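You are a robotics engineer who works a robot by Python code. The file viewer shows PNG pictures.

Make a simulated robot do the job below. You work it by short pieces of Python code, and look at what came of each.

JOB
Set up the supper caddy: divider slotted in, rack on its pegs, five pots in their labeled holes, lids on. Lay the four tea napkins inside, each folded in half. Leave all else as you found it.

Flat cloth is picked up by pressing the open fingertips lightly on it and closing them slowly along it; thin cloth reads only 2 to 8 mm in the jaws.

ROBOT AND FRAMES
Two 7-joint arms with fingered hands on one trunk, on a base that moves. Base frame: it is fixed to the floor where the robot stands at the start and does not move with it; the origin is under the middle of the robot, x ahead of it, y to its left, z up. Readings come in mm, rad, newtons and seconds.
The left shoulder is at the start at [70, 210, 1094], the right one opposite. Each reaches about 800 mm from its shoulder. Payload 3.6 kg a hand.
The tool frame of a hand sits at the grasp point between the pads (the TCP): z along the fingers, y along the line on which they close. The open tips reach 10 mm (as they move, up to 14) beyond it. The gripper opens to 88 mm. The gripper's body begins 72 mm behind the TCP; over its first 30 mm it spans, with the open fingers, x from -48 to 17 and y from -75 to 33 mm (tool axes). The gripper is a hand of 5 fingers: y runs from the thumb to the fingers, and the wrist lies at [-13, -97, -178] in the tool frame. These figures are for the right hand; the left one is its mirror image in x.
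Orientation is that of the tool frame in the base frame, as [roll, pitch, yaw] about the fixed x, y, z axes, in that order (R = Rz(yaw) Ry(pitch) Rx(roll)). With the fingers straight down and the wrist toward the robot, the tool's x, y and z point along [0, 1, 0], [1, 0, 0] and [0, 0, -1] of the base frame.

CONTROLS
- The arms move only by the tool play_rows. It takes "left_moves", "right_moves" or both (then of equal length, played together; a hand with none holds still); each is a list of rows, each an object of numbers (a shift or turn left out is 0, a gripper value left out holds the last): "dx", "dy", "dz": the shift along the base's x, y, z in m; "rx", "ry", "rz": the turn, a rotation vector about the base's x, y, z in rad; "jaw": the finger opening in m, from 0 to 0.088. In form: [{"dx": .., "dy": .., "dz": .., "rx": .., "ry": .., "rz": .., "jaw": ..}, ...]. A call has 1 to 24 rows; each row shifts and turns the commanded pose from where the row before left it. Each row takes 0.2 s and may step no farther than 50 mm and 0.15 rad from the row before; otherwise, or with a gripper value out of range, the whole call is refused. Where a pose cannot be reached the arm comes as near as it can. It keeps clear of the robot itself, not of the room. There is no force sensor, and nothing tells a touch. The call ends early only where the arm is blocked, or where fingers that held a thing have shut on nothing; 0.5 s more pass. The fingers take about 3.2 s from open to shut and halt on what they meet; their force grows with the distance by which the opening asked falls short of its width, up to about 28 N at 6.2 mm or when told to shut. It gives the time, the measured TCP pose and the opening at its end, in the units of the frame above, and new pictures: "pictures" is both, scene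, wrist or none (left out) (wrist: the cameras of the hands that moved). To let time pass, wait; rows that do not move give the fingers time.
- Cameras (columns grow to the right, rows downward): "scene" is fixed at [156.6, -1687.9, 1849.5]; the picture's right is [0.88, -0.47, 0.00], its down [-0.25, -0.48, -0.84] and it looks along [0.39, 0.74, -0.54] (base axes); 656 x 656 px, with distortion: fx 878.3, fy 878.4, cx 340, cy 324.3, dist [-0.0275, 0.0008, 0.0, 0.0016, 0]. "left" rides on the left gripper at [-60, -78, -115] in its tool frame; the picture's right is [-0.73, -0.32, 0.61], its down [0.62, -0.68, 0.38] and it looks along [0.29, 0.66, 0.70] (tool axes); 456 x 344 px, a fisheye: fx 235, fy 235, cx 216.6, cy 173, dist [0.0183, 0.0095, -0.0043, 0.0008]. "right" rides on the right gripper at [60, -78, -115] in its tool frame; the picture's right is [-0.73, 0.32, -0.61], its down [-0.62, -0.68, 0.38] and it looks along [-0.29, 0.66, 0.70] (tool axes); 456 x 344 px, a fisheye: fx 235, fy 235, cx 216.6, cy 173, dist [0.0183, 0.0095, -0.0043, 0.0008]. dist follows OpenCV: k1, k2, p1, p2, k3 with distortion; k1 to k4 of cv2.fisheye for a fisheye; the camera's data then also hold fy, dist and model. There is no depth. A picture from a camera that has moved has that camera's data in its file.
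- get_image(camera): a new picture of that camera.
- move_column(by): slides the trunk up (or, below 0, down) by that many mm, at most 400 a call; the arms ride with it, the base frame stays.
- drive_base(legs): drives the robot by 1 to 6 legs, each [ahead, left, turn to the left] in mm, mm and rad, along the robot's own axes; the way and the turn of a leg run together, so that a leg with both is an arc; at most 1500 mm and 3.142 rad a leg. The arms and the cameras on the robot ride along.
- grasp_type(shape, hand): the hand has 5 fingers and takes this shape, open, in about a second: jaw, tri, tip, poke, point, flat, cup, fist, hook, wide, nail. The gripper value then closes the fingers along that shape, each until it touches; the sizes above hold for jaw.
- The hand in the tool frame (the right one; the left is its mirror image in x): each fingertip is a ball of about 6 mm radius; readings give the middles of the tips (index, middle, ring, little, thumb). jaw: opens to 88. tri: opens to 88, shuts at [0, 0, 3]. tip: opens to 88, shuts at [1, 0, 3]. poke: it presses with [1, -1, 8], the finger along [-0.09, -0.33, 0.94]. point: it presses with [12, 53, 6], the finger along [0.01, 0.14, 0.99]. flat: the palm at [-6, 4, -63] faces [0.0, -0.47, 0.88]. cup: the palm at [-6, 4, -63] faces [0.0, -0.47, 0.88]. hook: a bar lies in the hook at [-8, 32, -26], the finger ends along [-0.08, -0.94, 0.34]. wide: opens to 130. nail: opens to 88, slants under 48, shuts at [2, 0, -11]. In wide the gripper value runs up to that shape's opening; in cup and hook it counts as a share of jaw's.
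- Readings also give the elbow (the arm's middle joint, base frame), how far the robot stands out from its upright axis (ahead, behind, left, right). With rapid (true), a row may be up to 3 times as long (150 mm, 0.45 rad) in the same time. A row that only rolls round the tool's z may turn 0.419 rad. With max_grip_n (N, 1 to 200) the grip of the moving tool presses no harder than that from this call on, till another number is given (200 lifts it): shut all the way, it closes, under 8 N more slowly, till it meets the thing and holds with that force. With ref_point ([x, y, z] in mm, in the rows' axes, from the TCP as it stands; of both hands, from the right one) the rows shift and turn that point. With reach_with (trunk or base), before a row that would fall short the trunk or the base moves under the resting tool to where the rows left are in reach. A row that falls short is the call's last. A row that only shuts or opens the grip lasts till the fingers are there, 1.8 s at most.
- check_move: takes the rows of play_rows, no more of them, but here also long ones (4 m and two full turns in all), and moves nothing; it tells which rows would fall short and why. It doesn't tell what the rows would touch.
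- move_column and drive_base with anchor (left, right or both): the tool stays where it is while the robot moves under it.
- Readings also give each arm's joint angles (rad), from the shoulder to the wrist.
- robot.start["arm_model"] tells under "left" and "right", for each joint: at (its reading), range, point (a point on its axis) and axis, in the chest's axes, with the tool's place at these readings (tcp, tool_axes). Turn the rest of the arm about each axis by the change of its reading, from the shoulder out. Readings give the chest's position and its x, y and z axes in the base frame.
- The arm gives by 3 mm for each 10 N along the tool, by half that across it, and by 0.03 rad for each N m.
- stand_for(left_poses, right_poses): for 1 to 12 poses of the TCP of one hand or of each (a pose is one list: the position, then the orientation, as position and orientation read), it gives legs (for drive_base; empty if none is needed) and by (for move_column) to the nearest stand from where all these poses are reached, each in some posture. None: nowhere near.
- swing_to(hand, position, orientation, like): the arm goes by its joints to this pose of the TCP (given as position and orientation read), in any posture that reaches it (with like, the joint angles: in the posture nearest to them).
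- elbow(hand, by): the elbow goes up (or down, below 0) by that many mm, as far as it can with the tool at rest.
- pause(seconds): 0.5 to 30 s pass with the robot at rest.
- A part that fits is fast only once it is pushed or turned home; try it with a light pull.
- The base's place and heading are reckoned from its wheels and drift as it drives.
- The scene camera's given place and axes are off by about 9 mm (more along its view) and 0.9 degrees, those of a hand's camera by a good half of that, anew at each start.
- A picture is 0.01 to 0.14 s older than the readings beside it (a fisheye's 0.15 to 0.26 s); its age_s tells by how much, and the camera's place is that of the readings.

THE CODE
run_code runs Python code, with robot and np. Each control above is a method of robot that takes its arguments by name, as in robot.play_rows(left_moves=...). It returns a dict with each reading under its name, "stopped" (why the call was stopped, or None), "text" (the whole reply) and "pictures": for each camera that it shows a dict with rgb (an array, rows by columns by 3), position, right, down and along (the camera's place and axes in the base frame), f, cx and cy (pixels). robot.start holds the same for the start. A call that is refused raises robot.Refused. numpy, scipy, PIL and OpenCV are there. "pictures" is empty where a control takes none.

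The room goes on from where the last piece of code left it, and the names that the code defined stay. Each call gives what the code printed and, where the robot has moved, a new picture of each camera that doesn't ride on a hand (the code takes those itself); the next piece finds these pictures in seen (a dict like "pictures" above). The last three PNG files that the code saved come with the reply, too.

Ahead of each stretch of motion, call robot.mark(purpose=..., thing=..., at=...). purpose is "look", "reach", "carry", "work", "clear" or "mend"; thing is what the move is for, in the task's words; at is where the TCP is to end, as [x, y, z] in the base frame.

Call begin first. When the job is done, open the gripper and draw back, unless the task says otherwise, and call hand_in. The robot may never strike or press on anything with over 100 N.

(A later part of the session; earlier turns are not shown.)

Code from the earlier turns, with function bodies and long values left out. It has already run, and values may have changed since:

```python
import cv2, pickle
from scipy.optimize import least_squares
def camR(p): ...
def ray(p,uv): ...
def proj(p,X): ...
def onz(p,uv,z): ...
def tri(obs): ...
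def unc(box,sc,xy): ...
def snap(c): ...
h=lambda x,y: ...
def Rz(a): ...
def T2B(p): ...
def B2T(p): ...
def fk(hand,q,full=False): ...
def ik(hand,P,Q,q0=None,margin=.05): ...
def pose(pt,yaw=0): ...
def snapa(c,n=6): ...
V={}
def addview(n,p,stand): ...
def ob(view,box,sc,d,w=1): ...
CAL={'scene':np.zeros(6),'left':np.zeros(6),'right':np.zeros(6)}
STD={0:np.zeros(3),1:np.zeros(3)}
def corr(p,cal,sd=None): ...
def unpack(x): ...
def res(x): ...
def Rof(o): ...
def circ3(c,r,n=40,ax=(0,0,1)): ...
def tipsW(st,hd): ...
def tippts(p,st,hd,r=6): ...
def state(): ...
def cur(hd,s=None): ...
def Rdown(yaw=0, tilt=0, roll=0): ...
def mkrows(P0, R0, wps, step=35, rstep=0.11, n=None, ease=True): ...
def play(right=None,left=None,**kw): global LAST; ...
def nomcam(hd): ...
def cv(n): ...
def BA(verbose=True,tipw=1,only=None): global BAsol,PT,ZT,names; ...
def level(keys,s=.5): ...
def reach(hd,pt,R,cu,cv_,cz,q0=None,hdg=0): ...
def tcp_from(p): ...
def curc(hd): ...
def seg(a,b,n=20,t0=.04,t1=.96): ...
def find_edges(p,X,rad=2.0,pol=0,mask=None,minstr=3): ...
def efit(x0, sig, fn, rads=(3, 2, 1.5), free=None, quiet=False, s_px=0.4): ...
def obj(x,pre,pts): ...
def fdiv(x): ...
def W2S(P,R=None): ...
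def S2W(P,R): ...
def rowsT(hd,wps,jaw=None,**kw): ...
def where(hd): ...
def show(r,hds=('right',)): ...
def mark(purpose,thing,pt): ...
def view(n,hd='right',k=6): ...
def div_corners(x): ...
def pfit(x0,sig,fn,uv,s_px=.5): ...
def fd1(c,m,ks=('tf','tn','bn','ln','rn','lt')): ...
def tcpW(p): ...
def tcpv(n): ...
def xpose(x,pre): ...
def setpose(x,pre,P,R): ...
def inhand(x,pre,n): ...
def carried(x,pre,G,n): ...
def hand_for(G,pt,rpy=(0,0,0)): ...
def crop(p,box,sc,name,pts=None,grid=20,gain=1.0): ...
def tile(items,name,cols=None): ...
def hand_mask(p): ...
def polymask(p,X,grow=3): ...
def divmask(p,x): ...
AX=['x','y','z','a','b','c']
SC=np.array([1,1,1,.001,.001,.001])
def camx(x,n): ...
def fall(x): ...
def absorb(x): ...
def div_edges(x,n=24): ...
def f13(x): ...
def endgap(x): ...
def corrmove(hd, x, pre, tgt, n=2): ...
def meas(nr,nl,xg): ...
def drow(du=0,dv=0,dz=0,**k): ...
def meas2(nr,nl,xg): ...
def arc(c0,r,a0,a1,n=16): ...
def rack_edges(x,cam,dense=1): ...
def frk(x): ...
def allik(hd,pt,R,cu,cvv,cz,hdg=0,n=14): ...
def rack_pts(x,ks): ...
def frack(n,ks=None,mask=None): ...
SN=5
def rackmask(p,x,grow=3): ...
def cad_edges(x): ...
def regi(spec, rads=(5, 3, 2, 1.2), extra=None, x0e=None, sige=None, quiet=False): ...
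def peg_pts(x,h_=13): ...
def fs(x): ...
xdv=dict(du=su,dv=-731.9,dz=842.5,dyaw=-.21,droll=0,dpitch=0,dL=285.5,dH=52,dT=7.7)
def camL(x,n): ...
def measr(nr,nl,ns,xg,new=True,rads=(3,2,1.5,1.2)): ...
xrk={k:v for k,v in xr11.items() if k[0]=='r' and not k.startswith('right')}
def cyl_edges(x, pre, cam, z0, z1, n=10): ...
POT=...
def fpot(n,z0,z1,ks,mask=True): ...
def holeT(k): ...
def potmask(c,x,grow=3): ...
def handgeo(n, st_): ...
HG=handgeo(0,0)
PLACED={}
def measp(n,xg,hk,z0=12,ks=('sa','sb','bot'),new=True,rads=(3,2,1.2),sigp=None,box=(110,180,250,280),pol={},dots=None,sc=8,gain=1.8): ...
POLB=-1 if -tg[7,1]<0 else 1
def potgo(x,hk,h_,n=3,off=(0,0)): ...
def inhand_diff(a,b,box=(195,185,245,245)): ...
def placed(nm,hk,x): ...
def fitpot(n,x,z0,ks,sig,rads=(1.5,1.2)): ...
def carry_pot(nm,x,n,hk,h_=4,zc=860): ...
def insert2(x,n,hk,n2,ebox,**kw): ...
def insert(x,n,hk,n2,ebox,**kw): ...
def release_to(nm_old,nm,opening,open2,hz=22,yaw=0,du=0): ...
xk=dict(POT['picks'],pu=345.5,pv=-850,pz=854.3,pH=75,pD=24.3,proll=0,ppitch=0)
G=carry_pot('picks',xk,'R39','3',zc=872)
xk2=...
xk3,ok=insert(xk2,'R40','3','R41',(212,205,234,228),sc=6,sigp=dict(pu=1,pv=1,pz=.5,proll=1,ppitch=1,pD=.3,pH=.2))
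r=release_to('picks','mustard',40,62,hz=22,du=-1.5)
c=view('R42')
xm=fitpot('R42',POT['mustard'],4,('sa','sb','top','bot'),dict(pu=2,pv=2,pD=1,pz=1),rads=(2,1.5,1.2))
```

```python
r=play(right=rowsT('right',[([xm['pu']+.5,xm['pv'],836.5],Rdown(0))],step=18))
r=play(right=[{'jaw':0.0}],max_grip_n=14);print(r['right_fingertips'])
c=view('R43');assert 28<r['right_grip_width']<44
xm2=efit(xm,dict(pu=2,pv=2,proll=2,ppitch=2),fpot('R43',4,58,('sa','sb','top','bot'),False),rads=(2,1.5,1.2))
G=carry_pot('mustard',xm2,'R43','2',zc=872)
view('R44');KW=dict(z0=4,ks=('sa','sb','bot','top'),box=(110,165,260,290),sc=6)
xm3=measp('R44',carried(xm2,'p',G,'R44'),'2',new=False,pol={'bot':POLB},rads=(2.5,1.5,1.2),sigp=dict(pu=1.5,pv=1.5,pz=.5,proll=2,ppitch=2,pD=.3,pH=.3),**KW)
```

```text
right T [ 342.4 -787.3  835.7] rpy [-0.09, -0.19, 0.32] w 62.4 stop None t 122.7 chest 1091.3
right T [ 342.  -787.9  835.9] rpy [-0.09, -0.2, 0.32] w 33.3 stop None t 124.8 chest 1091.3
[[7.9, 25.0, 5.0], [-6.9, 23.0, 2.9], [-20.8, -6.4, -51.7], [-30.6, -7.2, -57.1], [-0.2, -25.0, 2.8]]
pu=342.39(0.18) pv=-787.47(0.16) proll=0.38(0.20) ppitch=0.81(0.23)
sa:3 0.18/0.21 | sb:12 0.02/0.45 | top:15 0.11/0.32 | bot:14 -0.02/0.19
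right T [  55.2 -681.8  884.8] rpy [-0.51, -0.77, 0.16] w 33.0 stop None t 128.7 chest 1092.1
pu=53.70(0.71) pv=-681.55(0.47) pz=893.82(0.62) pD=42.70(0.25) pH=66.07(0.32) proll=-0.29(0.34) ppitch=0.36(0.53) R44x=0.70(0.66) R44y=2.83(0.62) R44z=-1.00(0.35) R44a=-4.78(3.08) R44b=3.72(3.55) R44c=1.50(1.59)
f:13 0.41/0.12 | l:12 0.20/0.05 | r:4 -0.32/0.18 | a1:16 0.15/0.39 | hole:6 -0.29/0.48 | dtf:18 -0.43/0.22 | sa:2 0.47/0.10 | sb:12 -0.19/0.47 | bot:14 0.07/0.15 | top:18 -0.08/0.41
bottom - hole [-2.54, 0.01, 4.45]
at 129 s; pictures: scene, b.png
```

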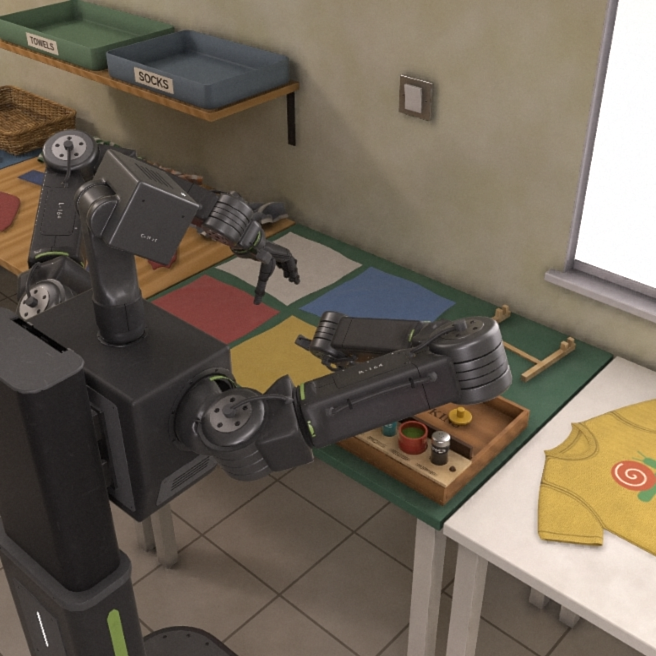

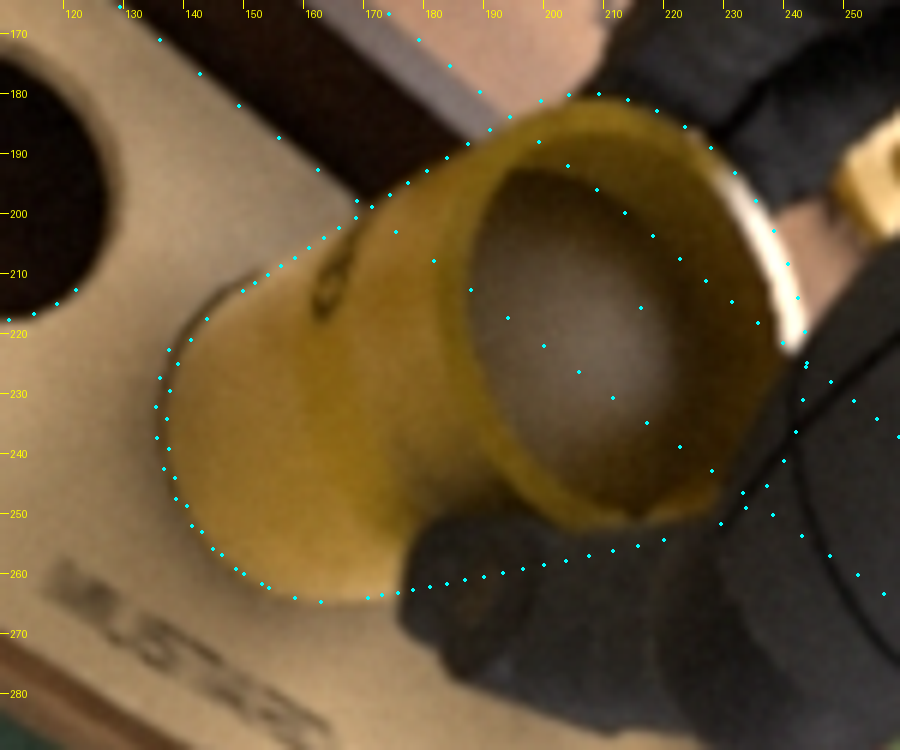

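```python
xm4,ok=insert(xm3,'R44','2','R45',(180,180,212,215),sigp=dict(pu=1,pv=1,pz=.5,proll=1,ppitch=1,pD=.2,pH=.2),**KW);print(ok)
```

```text
right T [  57.7 -682.3  881.3] rpy [-0.19, -1.1, 0.18] w 32.6 stop None t 129.8 chest 1092.1
pu=55.88(0.53) pv=-683.92(0.56) pz=890.31(0.42) pD=42.59(0.22) pH=66.11(0.20) proll=1.20(0.59) ppitch=0.32(0.51) R45x=-0.02(0.43) R45y=2.04(0.53) R45z=-0.70(0.28) R45a=-4.51(2.81) R45b=-0.19(2.29) R45c=1.95(1.37)
f:12 0.27/0.06 | l:12 0.22/0.04 | r:3 -0.37/0.23 | a1:15 0.14/0.24 | hole:10 0.09/0.19 | dtf:17 -0.59/0.32 | sa:- | sb:4 0.40/0.43 | bot:10 -0.16/0.38 | top:8 0.01/0.39
bottom - hole [-0.3, -0.65, 0.92]
right T [  58.1 -681.7  870.4] rpy [-0.19, -1.06, 0.15] w 32.3 stop None t 131.3 chest 1092.1
([5.980000019073486, -3.1700000762939453], 0.743) -10.961854303937344
False
at 131 s; pictures: scene, b.png
```

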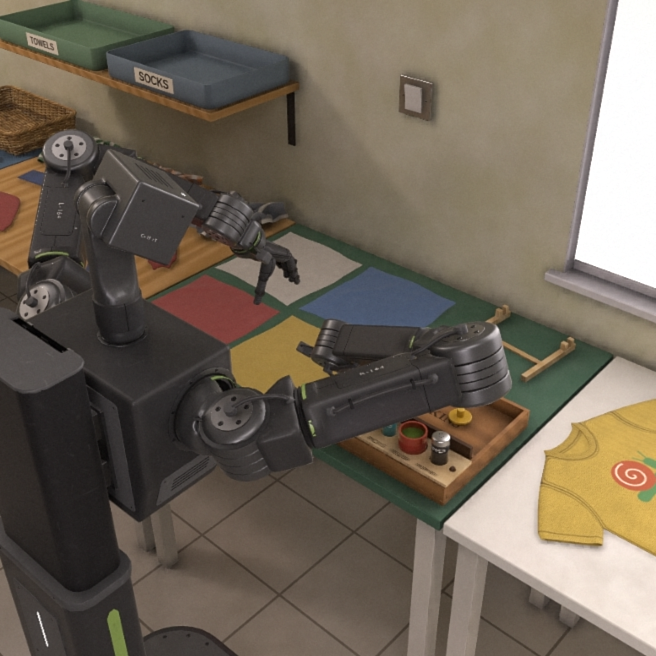

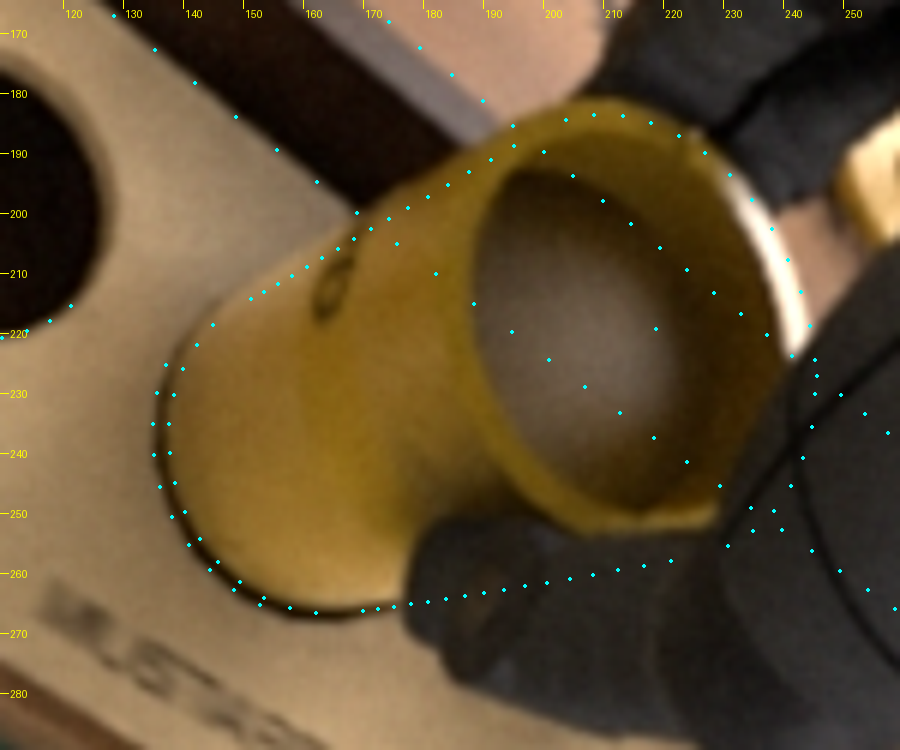

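```python
c=view('R46');tile([(V['R45']['p'],(110,160,270,290),4.5,None,1.8),(c,(110,160,270,290),4.5,None,1.8)],'a.png',2)
```

```text
at 131 s; pictures: a.png
```

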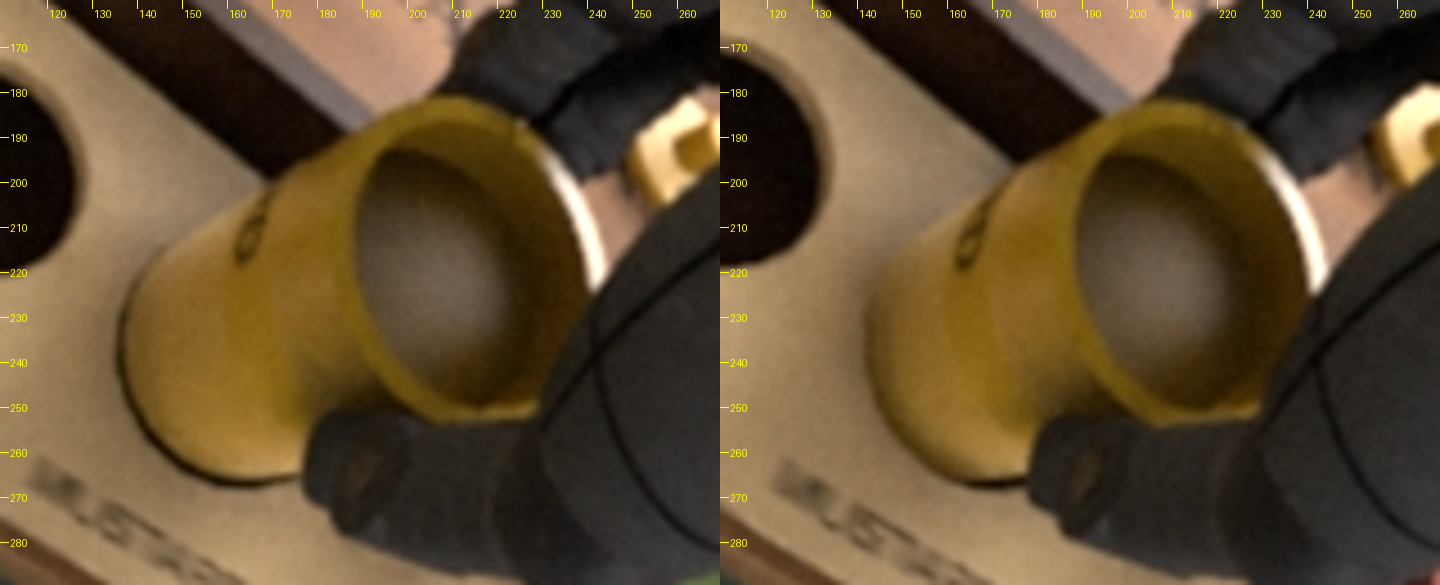

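```python
play(right=[drow(-.3,-.2,-7),drow(0,0,-8),drow(0,0,-5.5),drow(0,0,-3)])
p=snapa('right',3);crop(p,(110,150,300,300),3.5,'a.png',gain=1.8)
assert where('right')[0][2]<848.5
placed('mustard','2',xm3)
r=release_to('mustard','salt',49,56,hz=25,du=-1.5);print(r['right_fingertips'])
c=view('R47');x=POT['salt']
crop(c,(90,140,330,320),4.5,'b.png',gain=1.4,pts=proj(c,np.vstack(list(cyl_edges(x,'p',c,5,80).values())+[obj(x,'p',[(0,0,0)])])))
```

```text
right T [  57.3 -681.7  847.6] rpy [-0.18, -1.08, 0.15] w 32.3 stop None t 132.5 chest 1092.1
right T [  56.  -681.7  846.8] rpy [-0.16, -1.08, 0.17] w 50.9 stop None t 134.0 chest 1092.1
every row is in reach
right fingertips at the last pose, as now bent (base frame): [[1060.0, -526.0, 849.0], [1066.0, -540.0, 849.0], [1038.0, -567.0,
right T [ 336.  -716.6  888.4] rpy [-0.12, -0.21, 0.15] w 57.0 stop None t 136.6 chest 1091.3
[[8.1, 33.9, 3.7], [-6.6, 34.2, 4.0], [-20.9, -5.2, -46.8], [-31.1, -7.5, -51.8], [0.0, -34.8, 3.2]]
at 137 s; pictures: scene, a.png, b.png
```

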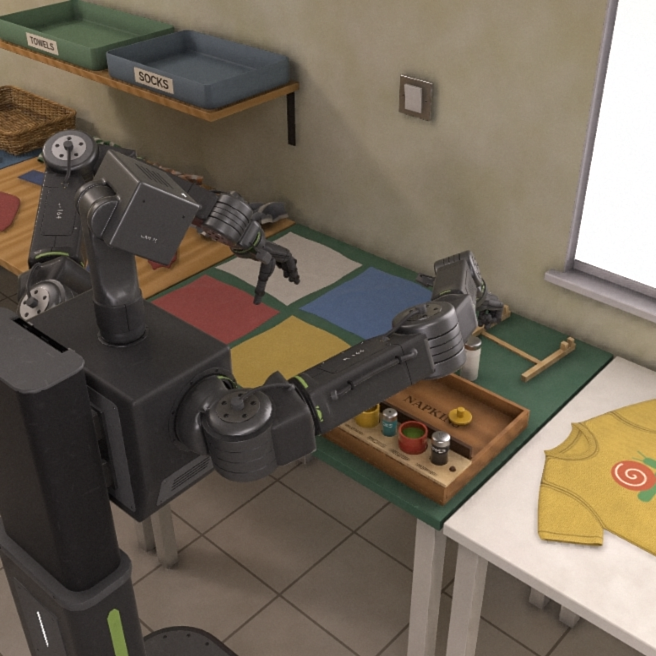

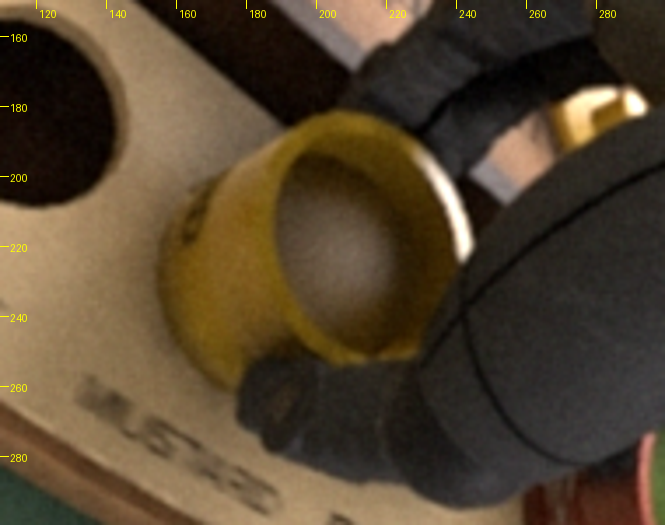

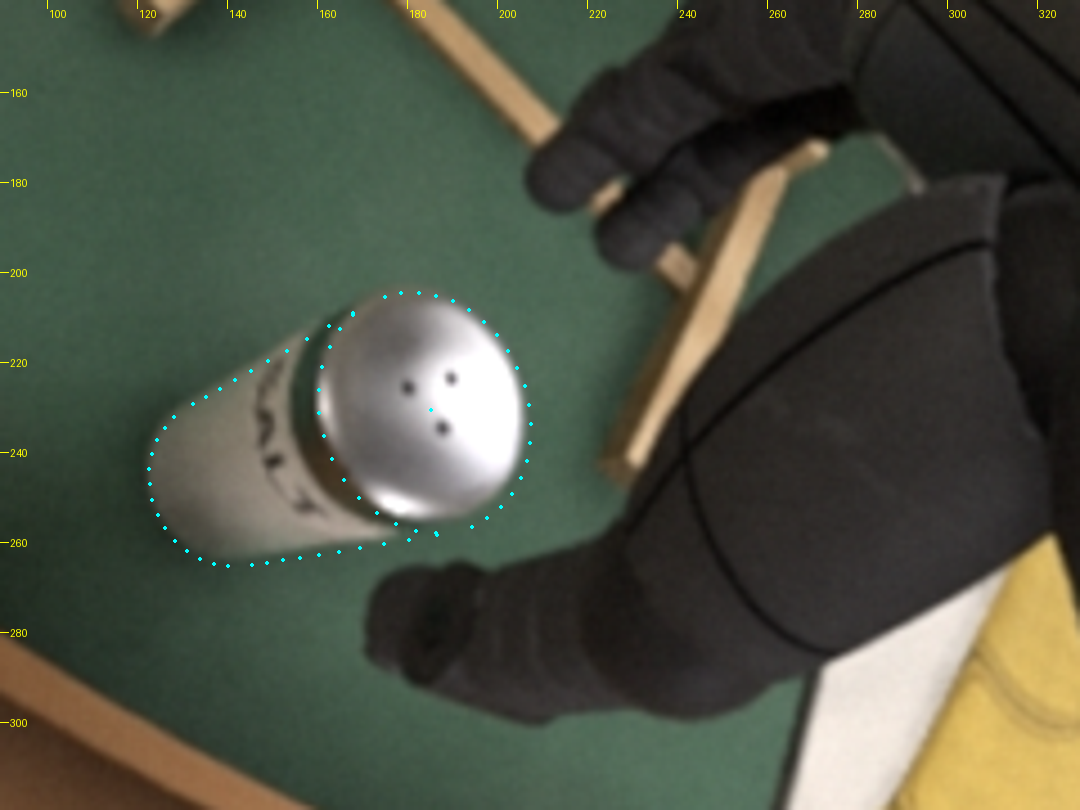

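```python
xs=fitpot('R47',dict(POT['salt'],pD=36,pu=336.2,pv=-715.5),12,('sa','sb','bot'),dict(pu=2,pv=2,pD=1),rads=(2,1.5,1.2))
r=play(right=rowsT('right',[([xs['pu']+.5,xs['pv'],848],Rdown(0))],step=20))
r=play(right=[{'jaw':0.0}],max_grip_n=14);print(r['right_fingertips'])
c=view('R48');assert 22<r['right_grip_width']<38
xs2=efit(xs,dict(pu=1,pv=1,proll=2,ppitch=2),fpot('R48',22,76,('sa','sb','bot'),False),rads=(2,1.5,1.2))
G=carry_pot('salt',xs2,'R48','1',zc=872)
# remember the view correction near the rack, so that the next fit starts from it
def measp2(n,xg,hk,prev=None,**kw):
    if prev is not None:
        d=np.array([prev[1][prev[0]+k] for k in AX])*SC
        ca=cv(n);cb=corr(V[n]['p'],CAL['right']+d,STD[SN]);Rm=camR(cb).T@camR(ca);P,R=xpose(xg,'p')
        xg=setpose(xg,'p',cb['position']+Rm@(P-ca['position']),Rm@R)
    return measp(n,xg,hk,**kw)
view('R49');KW=dict(z0=18,box=(110,165,260,290),sc=6)
xs3=measp('R49',carried(xs2,'p',G,'R49'),'1',new=False,pol={'bot':POLB},rads=(3,2,1.2),sigp=dict(pu=1.5,pv=1.5,pz=.5,proll=2,ppitch=2,pD=.3,pH=.3),**KW)
```

```text
pu=336.13(0.17) pv=-714.99(0.14) pD=35.70(0.21)
sa:13 -0.07/0.45 | sb:13 0.00/0.33 | bot:14 0.00/0.10
right T [ 336.8 -714.6  848. ] rpy [-0.13, -0.18, -0.34] w 57.0 stop None t 138.5 chest 1091.3
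right T [ 336.8 -714.9  847.8] rpy [-0.14, -0.17, -0.34] w 26.2 stop None t 140.8 chest 1091.3
[[7.3, 19.3, 3.4], [-8.3, 16.9, 3.7], [-21.2, -5.1, -52.3], [-30.3, -7.5, -57.2], [0.0, -23.3, 2.2]]
pu=335.16(0.96) pv=-715.07(0.53) proll=-0.04(0.40) ppitch=0.12(0.72)
sa:6 0.19/0.19 | sb:14 0.01/0.24 | bot:14 0.02/0.09
right T [  56.  -626.1  895.8] rpy [-0.12, -0.23, -0.32] w 25.9 stop None t 144.0 chest 1092.1
pu=53.68(1.15) pv=-626.24(0.72) pz=911.14(0.50) pD=35.93(0.25) pH=83.67(0.30) proll=-0.55(0.48) ppitch=-0.89(0.84) R49x=-0.51(0.76) R49y=-0.10(0.50) R49z=1.78(0.67) R49a=0.27(2.40) R49b=-2.16(3.17) R49c=10.66(1.57)
f:4 0.02/0.14 | l:12 0.05/0.23 | r:2 0.06/0.09 | hole:10 0.09/0.27 | dtf:12 -0.04/0.18 | sa:6 0.12/0.09 | sb:16 -0.00/0.20 | bot:14 0.02/0.11
bottom - hole [-0.8, 0.02, 4.18]
at 144 s; pictures: scene, b.png
```

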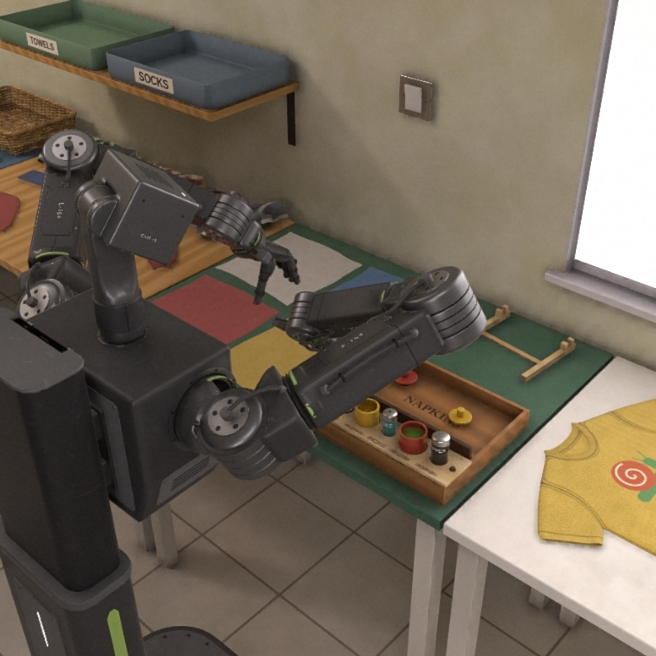

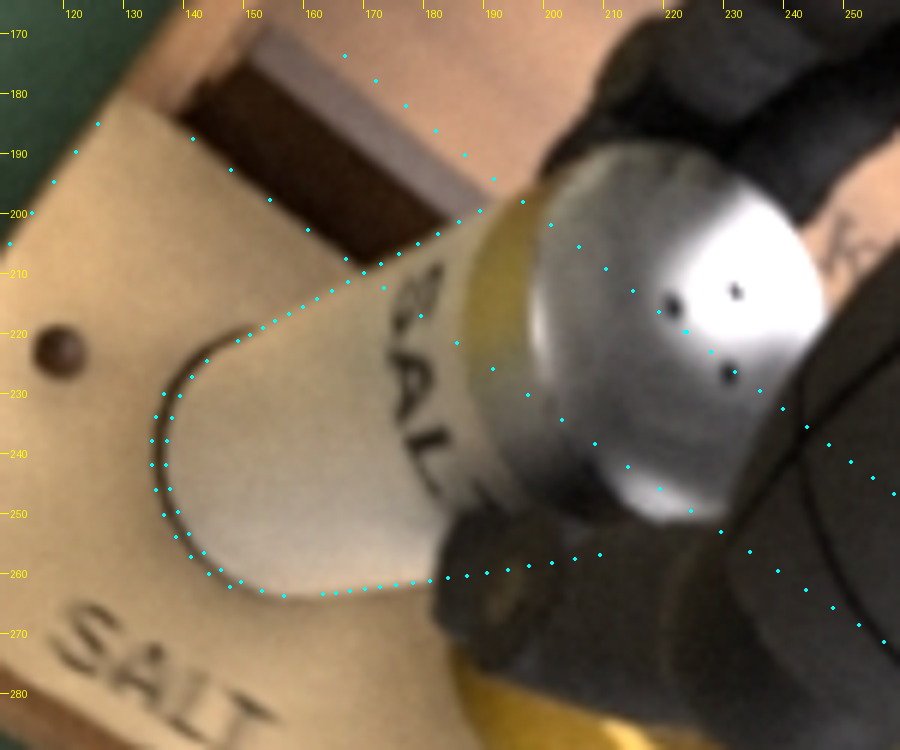

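```python
z0_=where('right')[0][2]
play(right=[drow(1.1,.4,-1.5),drow(0,0,-1.5)])
c=view('R50');crop(c,(110,190,210,280),7,'b.png',gain=1.8,grid=10)
play(right=[drow(0,0,-2),drow(0,0,-3.5),drow(0,0,-4)])
p=snapa('right',3);d=inhand_diff(c,p,(216,208,238,232));dz=where('right')[0][2]-z0_;print(d,dz)
if np.hypot(*d[0])<1.5 and dz<-11:
    rest=where('right')[0][2]-858.7
    play(right=[drow(0,0,-rest*f_) for f_ in(.3,.33,.25,.12)])
    p=snapa('right',3);print(inhand_diff(c,p,(216,208,238,232)))
crop(p,(110,150,300,300),3.5,'a.png',gain=1.8)
```

```text
right T [  57.7 -625.6  893.3] rpy [-0.12, -0.2, -0.31] w 25.9 stop None t 144.7 chest 1092.1
right T [  57.9 -625.4  883.6] rpy [-0.1, -0.2, -0.3] w 25.9 stop None t 145.6 chest 1092.1
([-0.36000001430511475, -0.10999999940395355], 0.993) -12.256697283384028
right T [  57.5 -625.2  858.7] rpy [-0.1, -0.21, -0.3] w 25.9 stop None t 147.3 chest 1092.1
([-0.20000000298023224, -0.23000000417232513], 0.991)
at 147 s; pictures: scene, b.png, a.png
```

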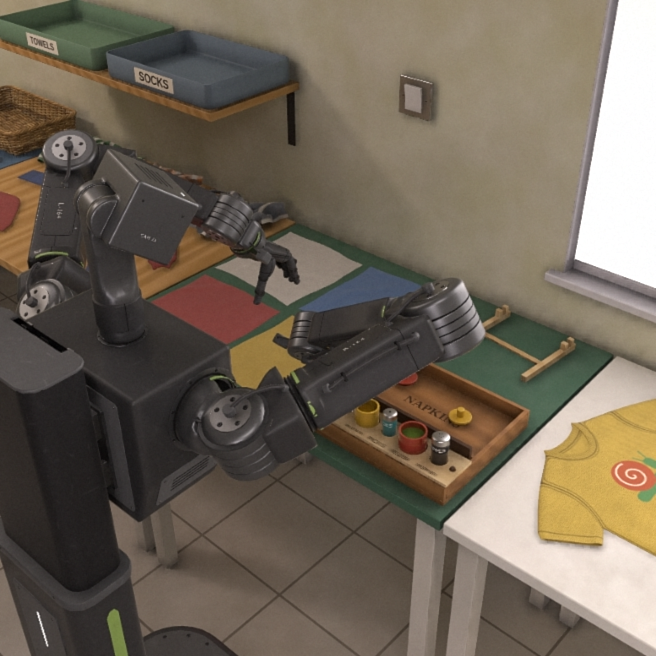

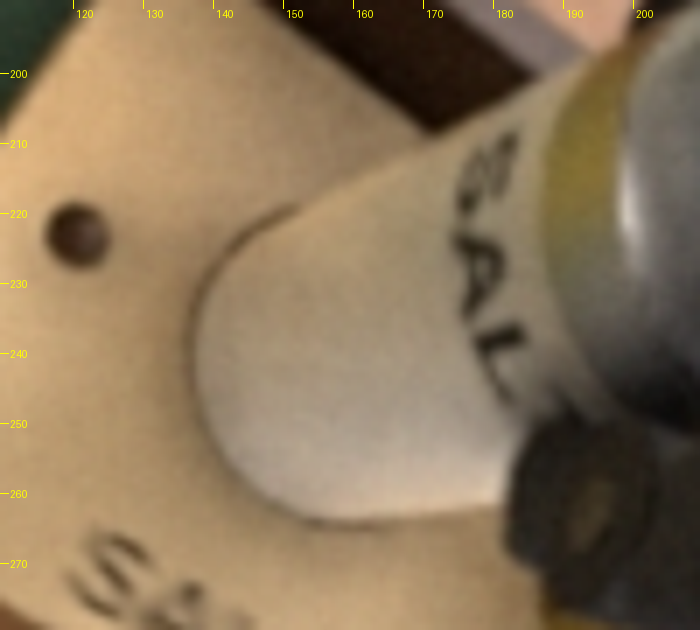

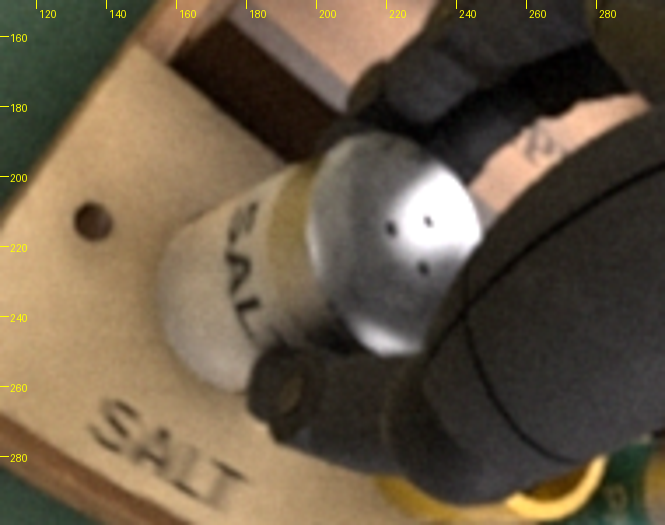

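```python
placed('salt','1',xs3)
P=where('right')[0];mark('clear','salt pot',P+[0,0,40])
play(right=[drow(-1,0,0,jaw=.046)]+[drow()]*3);P=where('right')[0]
mark('reach','red lid',[232,-632.4,812.5])
rows=rowsT('right',[([P[0],P[1],875],None),([P[0]+5,P[1],900],None),([130,-630,895],Rdown(0)),([228,-632.4,860],None),([232,-632.4,835],None)],step=36);rows[3]['jaw']=.03
r=play(right=rows);print(r['right_fingertips'])
c=view('R51')
def lid_edges(x,cam,full=True):
    # origin at the disc's top centre
    P,R=xpose(x,'l');cl=(cam['position']-P)@R;a=np.degrees(np.arctan2(cl[1],cl[0]));r=x['lD']/2;k=x['lk']/2;h_=x['lh']
    e=dict(far=arc((0,0,0),r,a+85,a+275,24),near=arc((0,0,-x['lT']),r,a-75,a+75,20),kn=arc((0,0,h_),k,a-70,a+70,8),kf=arc((0,0,h_),k,a+95,a+265,8))
    return {q:obj(x,'l',v) for q,v in e.items()}
xl=dict(lu=232,lv=-632.4,lz=799.5,lyaw=0,lroll=0,lpitch=0,lD=49,lT=4,lk=12.5,lh=14)
xl=efit(xl,dict(lu=2,lv=2,lz=.7,lD=1,lT=.7,lh=.7),lambda x:[(c,e,0,HG,k) for k,e in lid_edges(x,c).items()],rads=(2.5,1.5,1.2))
crop(c,(110,160,270,290),6,'b.png',gain=1.5,pts=proj(c,np.vstack(list(lid_edges(xl,c).values()))))
cs=view('S10','scene');crop(cs,(305,345,535,510),5,'a.png',gain=1.3,grid=0)
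```

```text
right T [  57.  -626.3  857.9] rpy [-0.1, -0.18, -0.3] w 46.4 stop None t 149.3 chest 1092.1
right T [ 231.9 -632.1  835.1] rpy [0.23, 0.21, 0.18] w 29.4 stop None t 151.6 chest 1091.2
[[7.3, 20.9, 3.6], [-6.9, 19.9, 3.7], [-20.8, -6.1, -46.6], [-30.5, -6.6, -52.8], [0.4, -21.7, 2.2]]
lu=230.00(0.39) lv=-633.23(0.30) lz=799.60(0.69) lD=47.73(0.44) lT=1.72(1.11) lh=15.52(0.41)
far:15 -0.04/0.21 | near:17 0.03/0.40 | kn:1 -0.79/0.00 | kf:7 -0.19/0.15
at 152 s; pictures: scene, b.png, a.png
```

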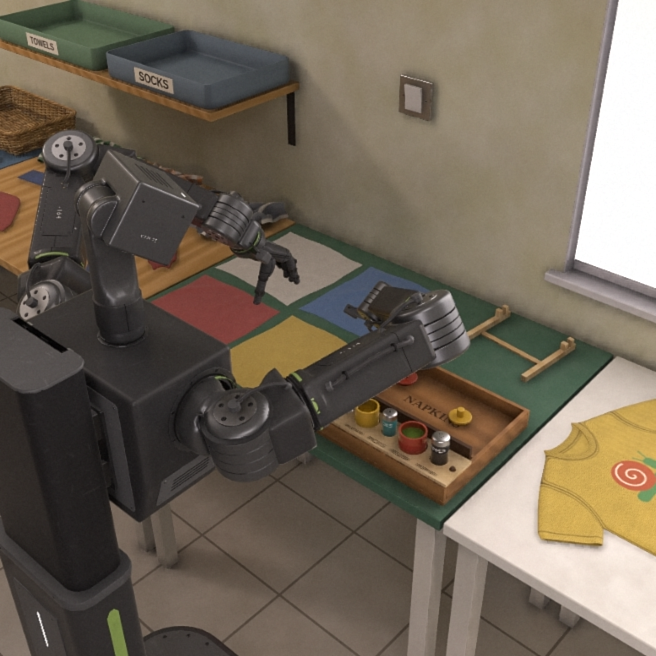

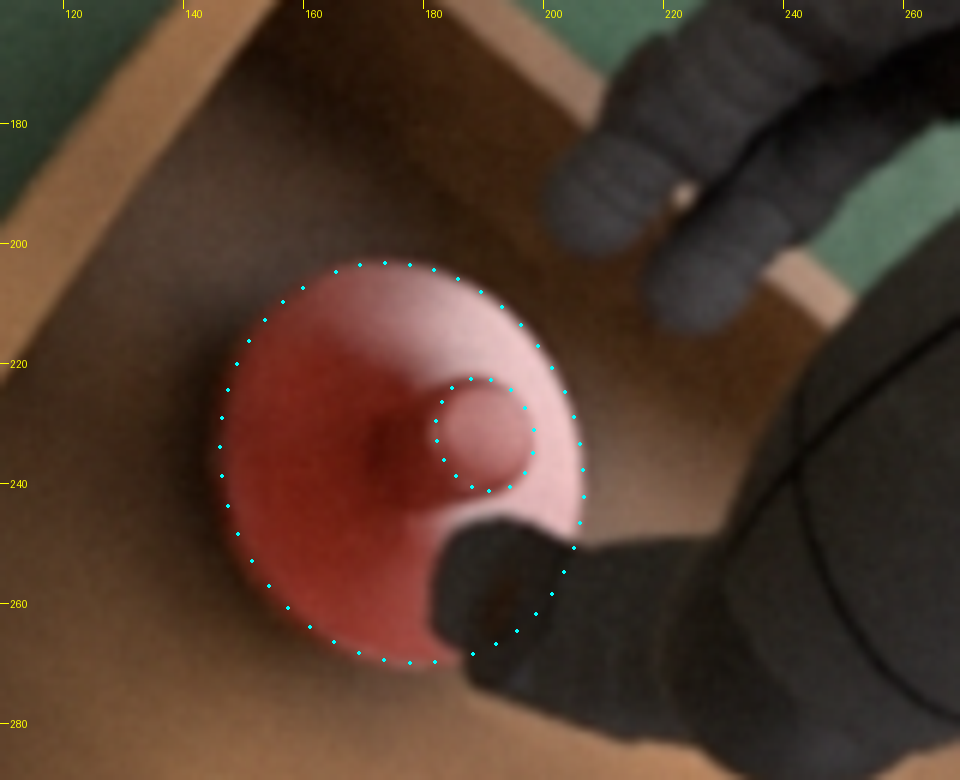

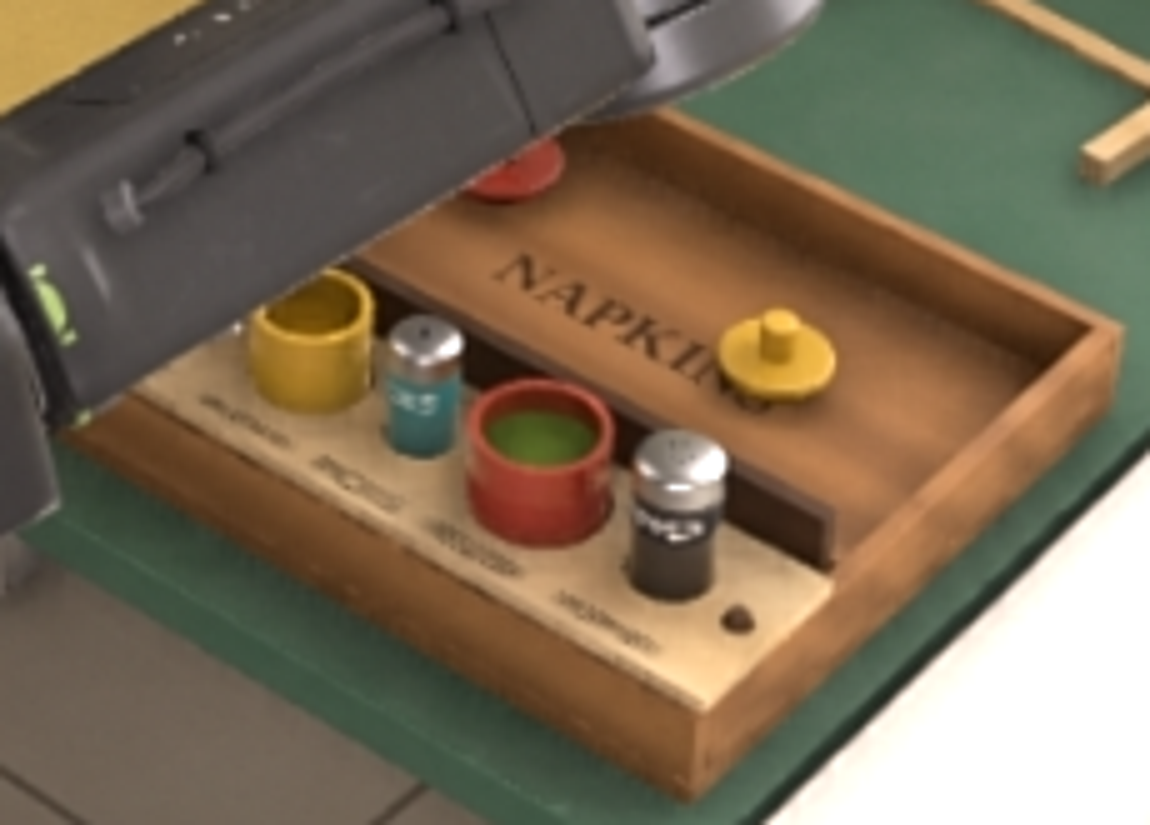

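```python
xl.update(lu=230.6,lv=-633.6,lT=3,lh=14.7,lD=48.2)
r=play(right=rowsT('right',[([231,-633.6,813.3],Rdown(0))],step=12))
r=play(right=[{'jaw':0.0}],max_grip_n=8);print(r['right_fingertips'])
c=view('R52');crop(c,(140,160,280,280),5,'a.png',gain=1.6,pts=proj(c,np.vstack(list(lid_edges(xl,c).values()))))
```

```text
right T [ 230.8 -633.5  813.4] rpy [-0.14, -0.09, 0.18] w 29.4 stop None t 152.6 chest 1091.2
right T [ 230.9 -633.8  813.4] rpy [-0.15, -0.12, 0.18] w 4.8 stop None t 154.5 chest 1091.2
[[8.7, 5.5, 4.0], [-7.0, 7.7, 3.2], [-21.2, -6.6, -51.4], [-29.8, -5.6, -56.9], [-1.2, -11.5, 2.7]]
at 154 s; pictures: scene, a.png
```

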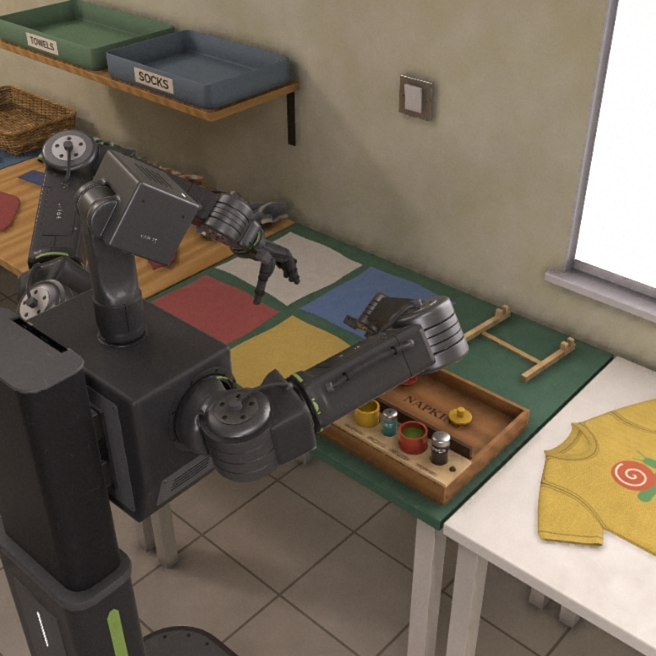

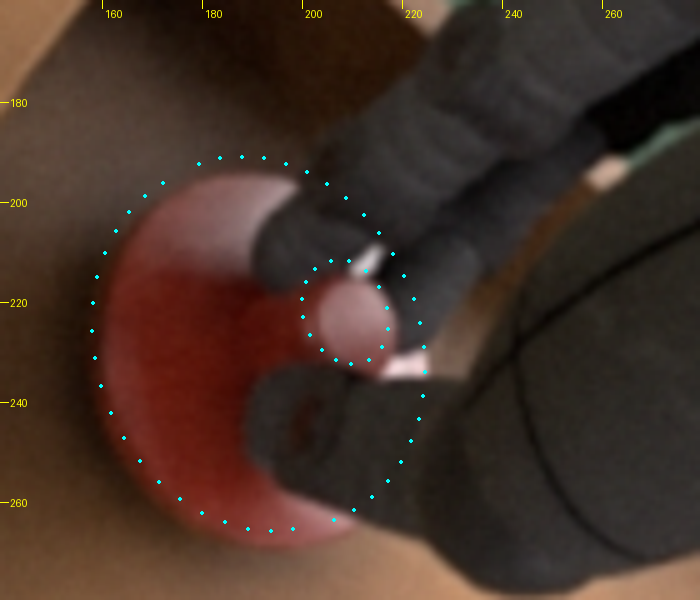

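```python
def flid(n,ks=('far','near','kf')): 
    def f(x):
        c=camx(x,n) if n+'x' in x else cv(n);e=lid_edges(x,c);return [(c,e[k],0,HG2 if k!='kf' else None,k) for k in ks]
    return f
HG2=HG.copy();m_=np.zeros((344,456),np.uint8);cv2.fillPoly(m_,[np.array([(186,195),(200,190),(240,190),(240,280),(184,268),(184,230),(196,226),(186,218)],np.int32)],1);HG2|=m_>0
xl2=efit(dict(xl,lu=229.5,lv=-636),dict(lu=3,lv=3,lroll=1,lpitch=1),flid('R52'),rads=(3,2,1.2))
G=inhand(xl2,'l','R52');hT=holeT('4')
mark('carry','red lid',[hT[0],hT[1],873])
pt,Rh=hand_for(G,[hT[0],hT[1],875]);print(pt)
r=play(right=rowsT('right',[([229,-635,850],None),([200,-680,885],Rh),([120,pt[1]+5,897],Rh),(pt+[10,0,6],Rh),(pt,Rh)],step=34))
def measl(n,xg,hk,new=True,rads=(3,2,1.2),box=(125,165,265,295)):
    c=view(n) if new else cv(n)
    X=np.vstack([obj(xg,'l',circ3((0,0,z),xg['lD']/2,24)) for z in(0,-4)]);m=np.zeros((344,456),np.uint8);cv2.fillConvexPoly(m,cv2.convexHull(proj(c,X).round().astype(np.int32)),1);ML=cv2.dilate(m,np.ones((5,5),np.uint8))>0
    M=HG|ML
    for q in PLACED.values(): M=M|potmask(c,dict(q,pH=q['pH']-33))
    def f(x):
        c=camx(x,n);d=rack_edges(dict(x,rT=0),c);e=lid_edges(x,c);dv=div_edges(xdv);pe=cyl_edges(x,'p',c,2,31,10)
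        return [(c,d[k],0,M,k) for k in ['f','l','r']]+[(c,dv['tf'],0,M,'dtf')]+[(c,e[k],0,HG2 if k!='kf' else None,k) for k in('far','near','kf')]+[(c,pe[k],0,HG|ML,k) for k in('sa','sb','topn')]+[(c,arc3(x,c,x['pD']/2-3),0,HG|ML,'inner')]
    x0=dict(xrk);x0.update(PLACED[hk]);x0.update({k:v for k,v in xg.items() if k[0]=='l'});sig=dict(lu=2,lv=2,lz=.5,lroll=1.5,lpitch=1.5,pu=.8,pv=.8)
    for k,s_ in zip(AX,[1.5,1.5,1,3,3,3]): x0[n+k]=0;sig[n+k]=s_
    x=efit(x0,sig,f,rads=rads);print('lid - pot',np.round([x['lu']-x['pu'],x['lv']-x['pv'],x['lz']-x['pz']],2).tolist())
    c=camx(x,n);crop(c,box,7,'b.png',gain=1.8,grid=10,pts=proj(c,np.vstack([q[1] for q in f(x)])));return x
def arc3(x,c,r):
    P,R=xpose(x,'p');cl=(c['position']-P)@R;a=np.degrees(np.arctan2(cl[1],cl[0]));return obj(x,'p',arc((0,0,0),r,a-70,a+70,14))
view('R53');xl3=measl('R53',carried(xl2,'l',G,'R53'),'4',new=False)
```

```text
lu=229.54(0.18) lv=-635.84(0.11) lroll=-0.66(1.00) lpitch=-0.10(0.88)
far:2 0.06/0.25 | near:13 0.06/0.28 | kf:6 0.53/0.41
[  57.3 -781.8  888.8]
right T [  56.8 -781.4  889.2] rpy [0.48, 0.01, -0.15] w 5.1 stop None t 157.8 chest 1090.9
pu=55.16(0.66) pv=-782.79(1.08) lu=49.59(1.12) lv=-779.20(1.42) lz=885.85(1.27) lroll=-0.91(1.51) lpitch=3.99(2.34) R53x=6.49(2.50) R53y=-2.31(0.81) R53z=-7.37(1.77) R53a=-0.03(2.72) R53b=34.49(11.44) R53c=1.55(1.53)
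f:10 0.55/0.21 | l:- | r:6 -0.02/0.26 | dtf:32 -0.09/0.08 | far:2 0.35/0.09 | near:11 -0.12/0.25 | kf:6 -0.47/0.54 | sa:5 -0.43/0.06 | sb:5 0.29/0.33 | topn:8 0.07/0.55 | inner:4 -0.48/0.75
lid - pot [-5.57, 3.59, 29.45]
at 158 s; pictures: scene, b.png
```

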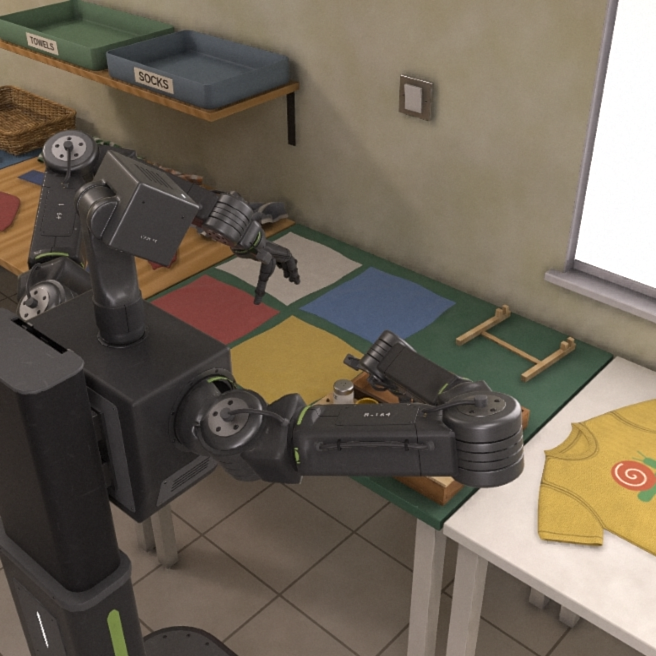

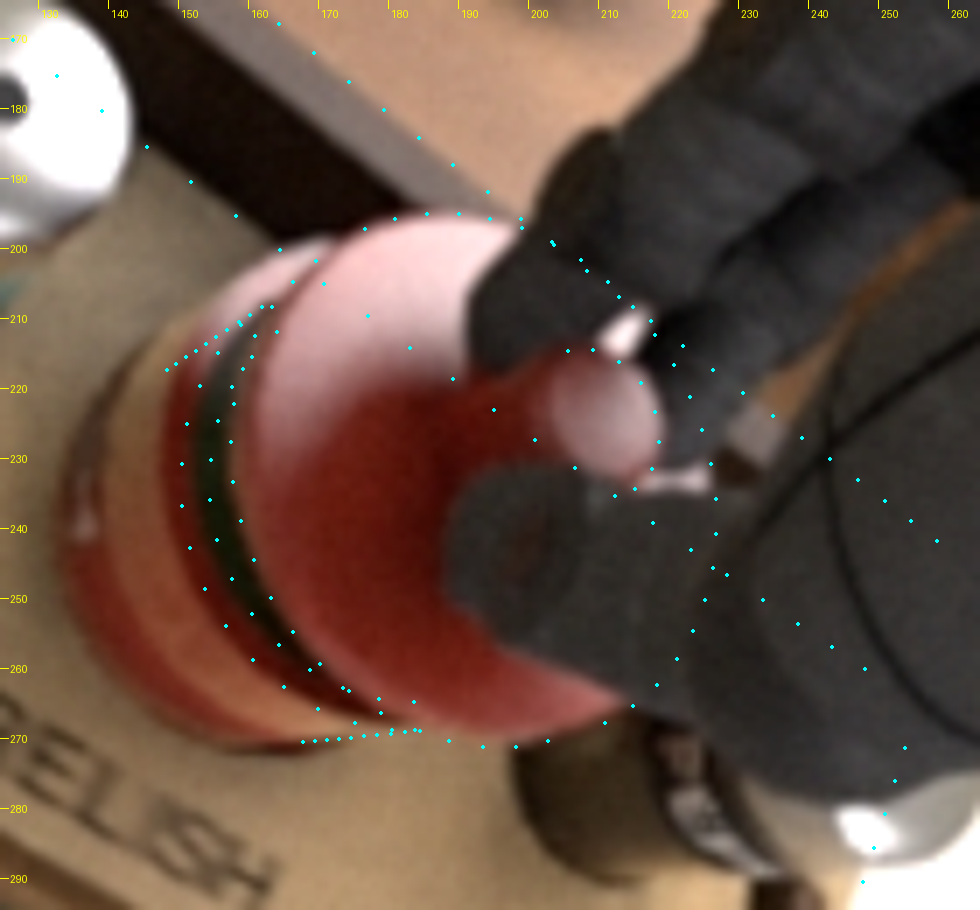

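```python
def circfit(c,uv,z,r=None):
    Q=B2T(onz(c,np.array(uv),z))[:,:2]
    s=least_squares(lambda x:np.linalg.norm(Q-x[:2],axis=1)-(r or x[2]),[*Q.mean(0)+[8,-6],20]);return np.round(s.x,2).tolist(),round(float(s.fun.std()),2)
c=cv('R53');U=lambda p:unc((125,165),7,p)
o_=U([(335,236),(290,250),(240,280),(195,325),(168,385),(159,450),(168,525),(200,600),(250,660),(320,708),(385,725)])
i_=U([(250,310),(212,370),(197,440),(205,520),(240,595),(295,665),(350,700)])
l_=U([(330,255),(280,305),(242,375),(227,450),(235,530),(270,605),(330,675),(420,722),(510,737)])
print('rim outer',circfit(c,o_,856.5),circfit(c,o_,856.5,24.6),'inner',circfit(c,i_,856.5),circfit(c,i_,856.5,21.6))
print('lid low edge',circfit(c,l_,872.4),circfit(c,l_,872.4,24.3))
print('knob',B2T(onz(c,U((607,416)),889.6)))
def flp(n):
    def f(x):
        c=cv(n);e=lid_edges(x,c);pe=cyl_edges(x,'p',c,2,31,10);P,R=xpose(x,'p');cl=(c['position']-P)@R;a=np.degrees(np.arctan2(cl[1],cl[0]))
        return [(c,e[k],0,HG2,k) for k in('far','near')]+[(c,e['kf'],0,None,'kf'),(c,obj(x,'p',arc((0,0,0),x['pD']/2,a-75,a+55,16)),0,HG,'outer'),(c,obj(x,'p',arc((0,0,0),x['pD']/2-x['pw'],a-45,a+45,12)),0,HG,'inner')]
    return f
x=dict(carried(xl2,'l',G,'R53'),**PLACED['4']);x.update(pw=3,pu=circfit(c,o_,856.5,24.6)[0][0],pv=circfit(c,o_,856.5,24.6)[0][1],pD=49.2,pz=856.5,lroll=0,lpitch=0)
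xl3=efit(x,dict(lu=1.5,lv=1.5,lD=.5,lT=.5,lroll=1,lpitch=1,pu=1,pv=1,pw=.4),flp('R53'),rads=(1.5,1.2));print('lid-pot',xl3['lu']-xl3['pu'],xl3['lv']-xl3['pv'],xl3['lz']-xl3['pz'])
crop(c,(125,175,245,285),8,'b.png',gain=1.8,grid=10,pts=proj(c,np.vstack([q[1] for q in flp('R53')(xl3)])))
```

```text
rim outer ([56.74, -781.32, 24.81], 0.14) ([56.6, -781.09, 20.0], 0.16) inner ([58.39, -783.98, 24.09], 0.16) ([56.29, -781.86, 20.0], 0.53)
lid low edge ([53.23, -781.73, 23.44], 0.27) ([54.05, -782.44, 20.0], 0.4)
knob [  56.6 -783.5  889.6]
lu=55.74(0.21) lv=-783.42(0.24) lroll=-0.35(0.96) lpitch=-0.18(0.92) lD=47.22(0.53) lT=2.64(0.55) pu=56.58(0.10) pv=-781.18(0.11) pw=3.20(0.13)
far:1 -0.01/0.00 | near:11 0.10/0.53 | kf:7 -0.02/0.41 | outer:16 0.03/0.27 | inner:11 -0.00/0.31
lid-pot -0.8333127647917209 -2.2339396107952325 18.851869631264435
at 158 s; pictures: b.png
```

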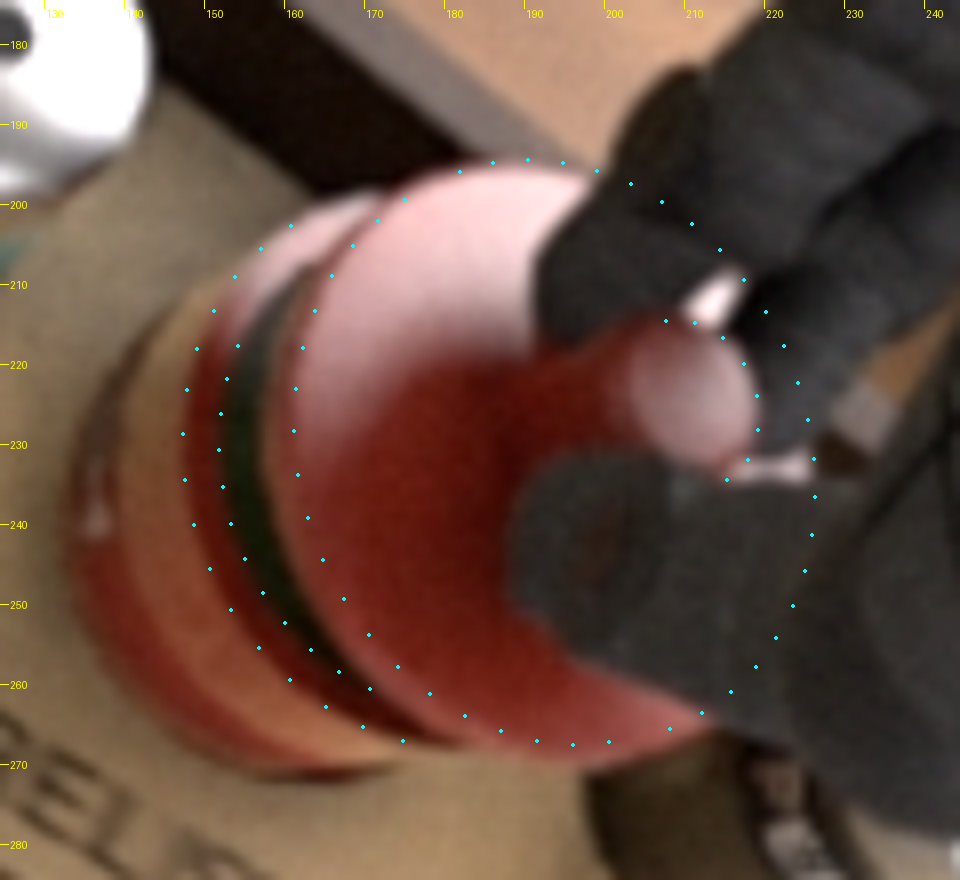

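```python
play(right=[drow(1.6,1.6,-3),drow(0,0,-3.5),drow(0,0,-2)])
c=view('R54');zl=799.6+where('right')[0][2]-813.4;print(zl)
x=dict(xl3,lu=xl3['pu'],lv=xl3['pv'],lz=zl,lT=4,lD=48.5,lroll=0,lpitch=0,lh=15)
crop(c,(135,180,245,280),9,'b.png',gain=1.8,grid=10,pts=proj(c,np.vstack([q[1] for q in flp('R54')(x)])))
```

```text
right T [  59.1 -779.7  880.5] rpy [0.48, 0.03, -0.13] w 5.1 stop None t 159.1 chest 1090.9
866.6694847913005
at 159 s; pictures: scene, b.png
```

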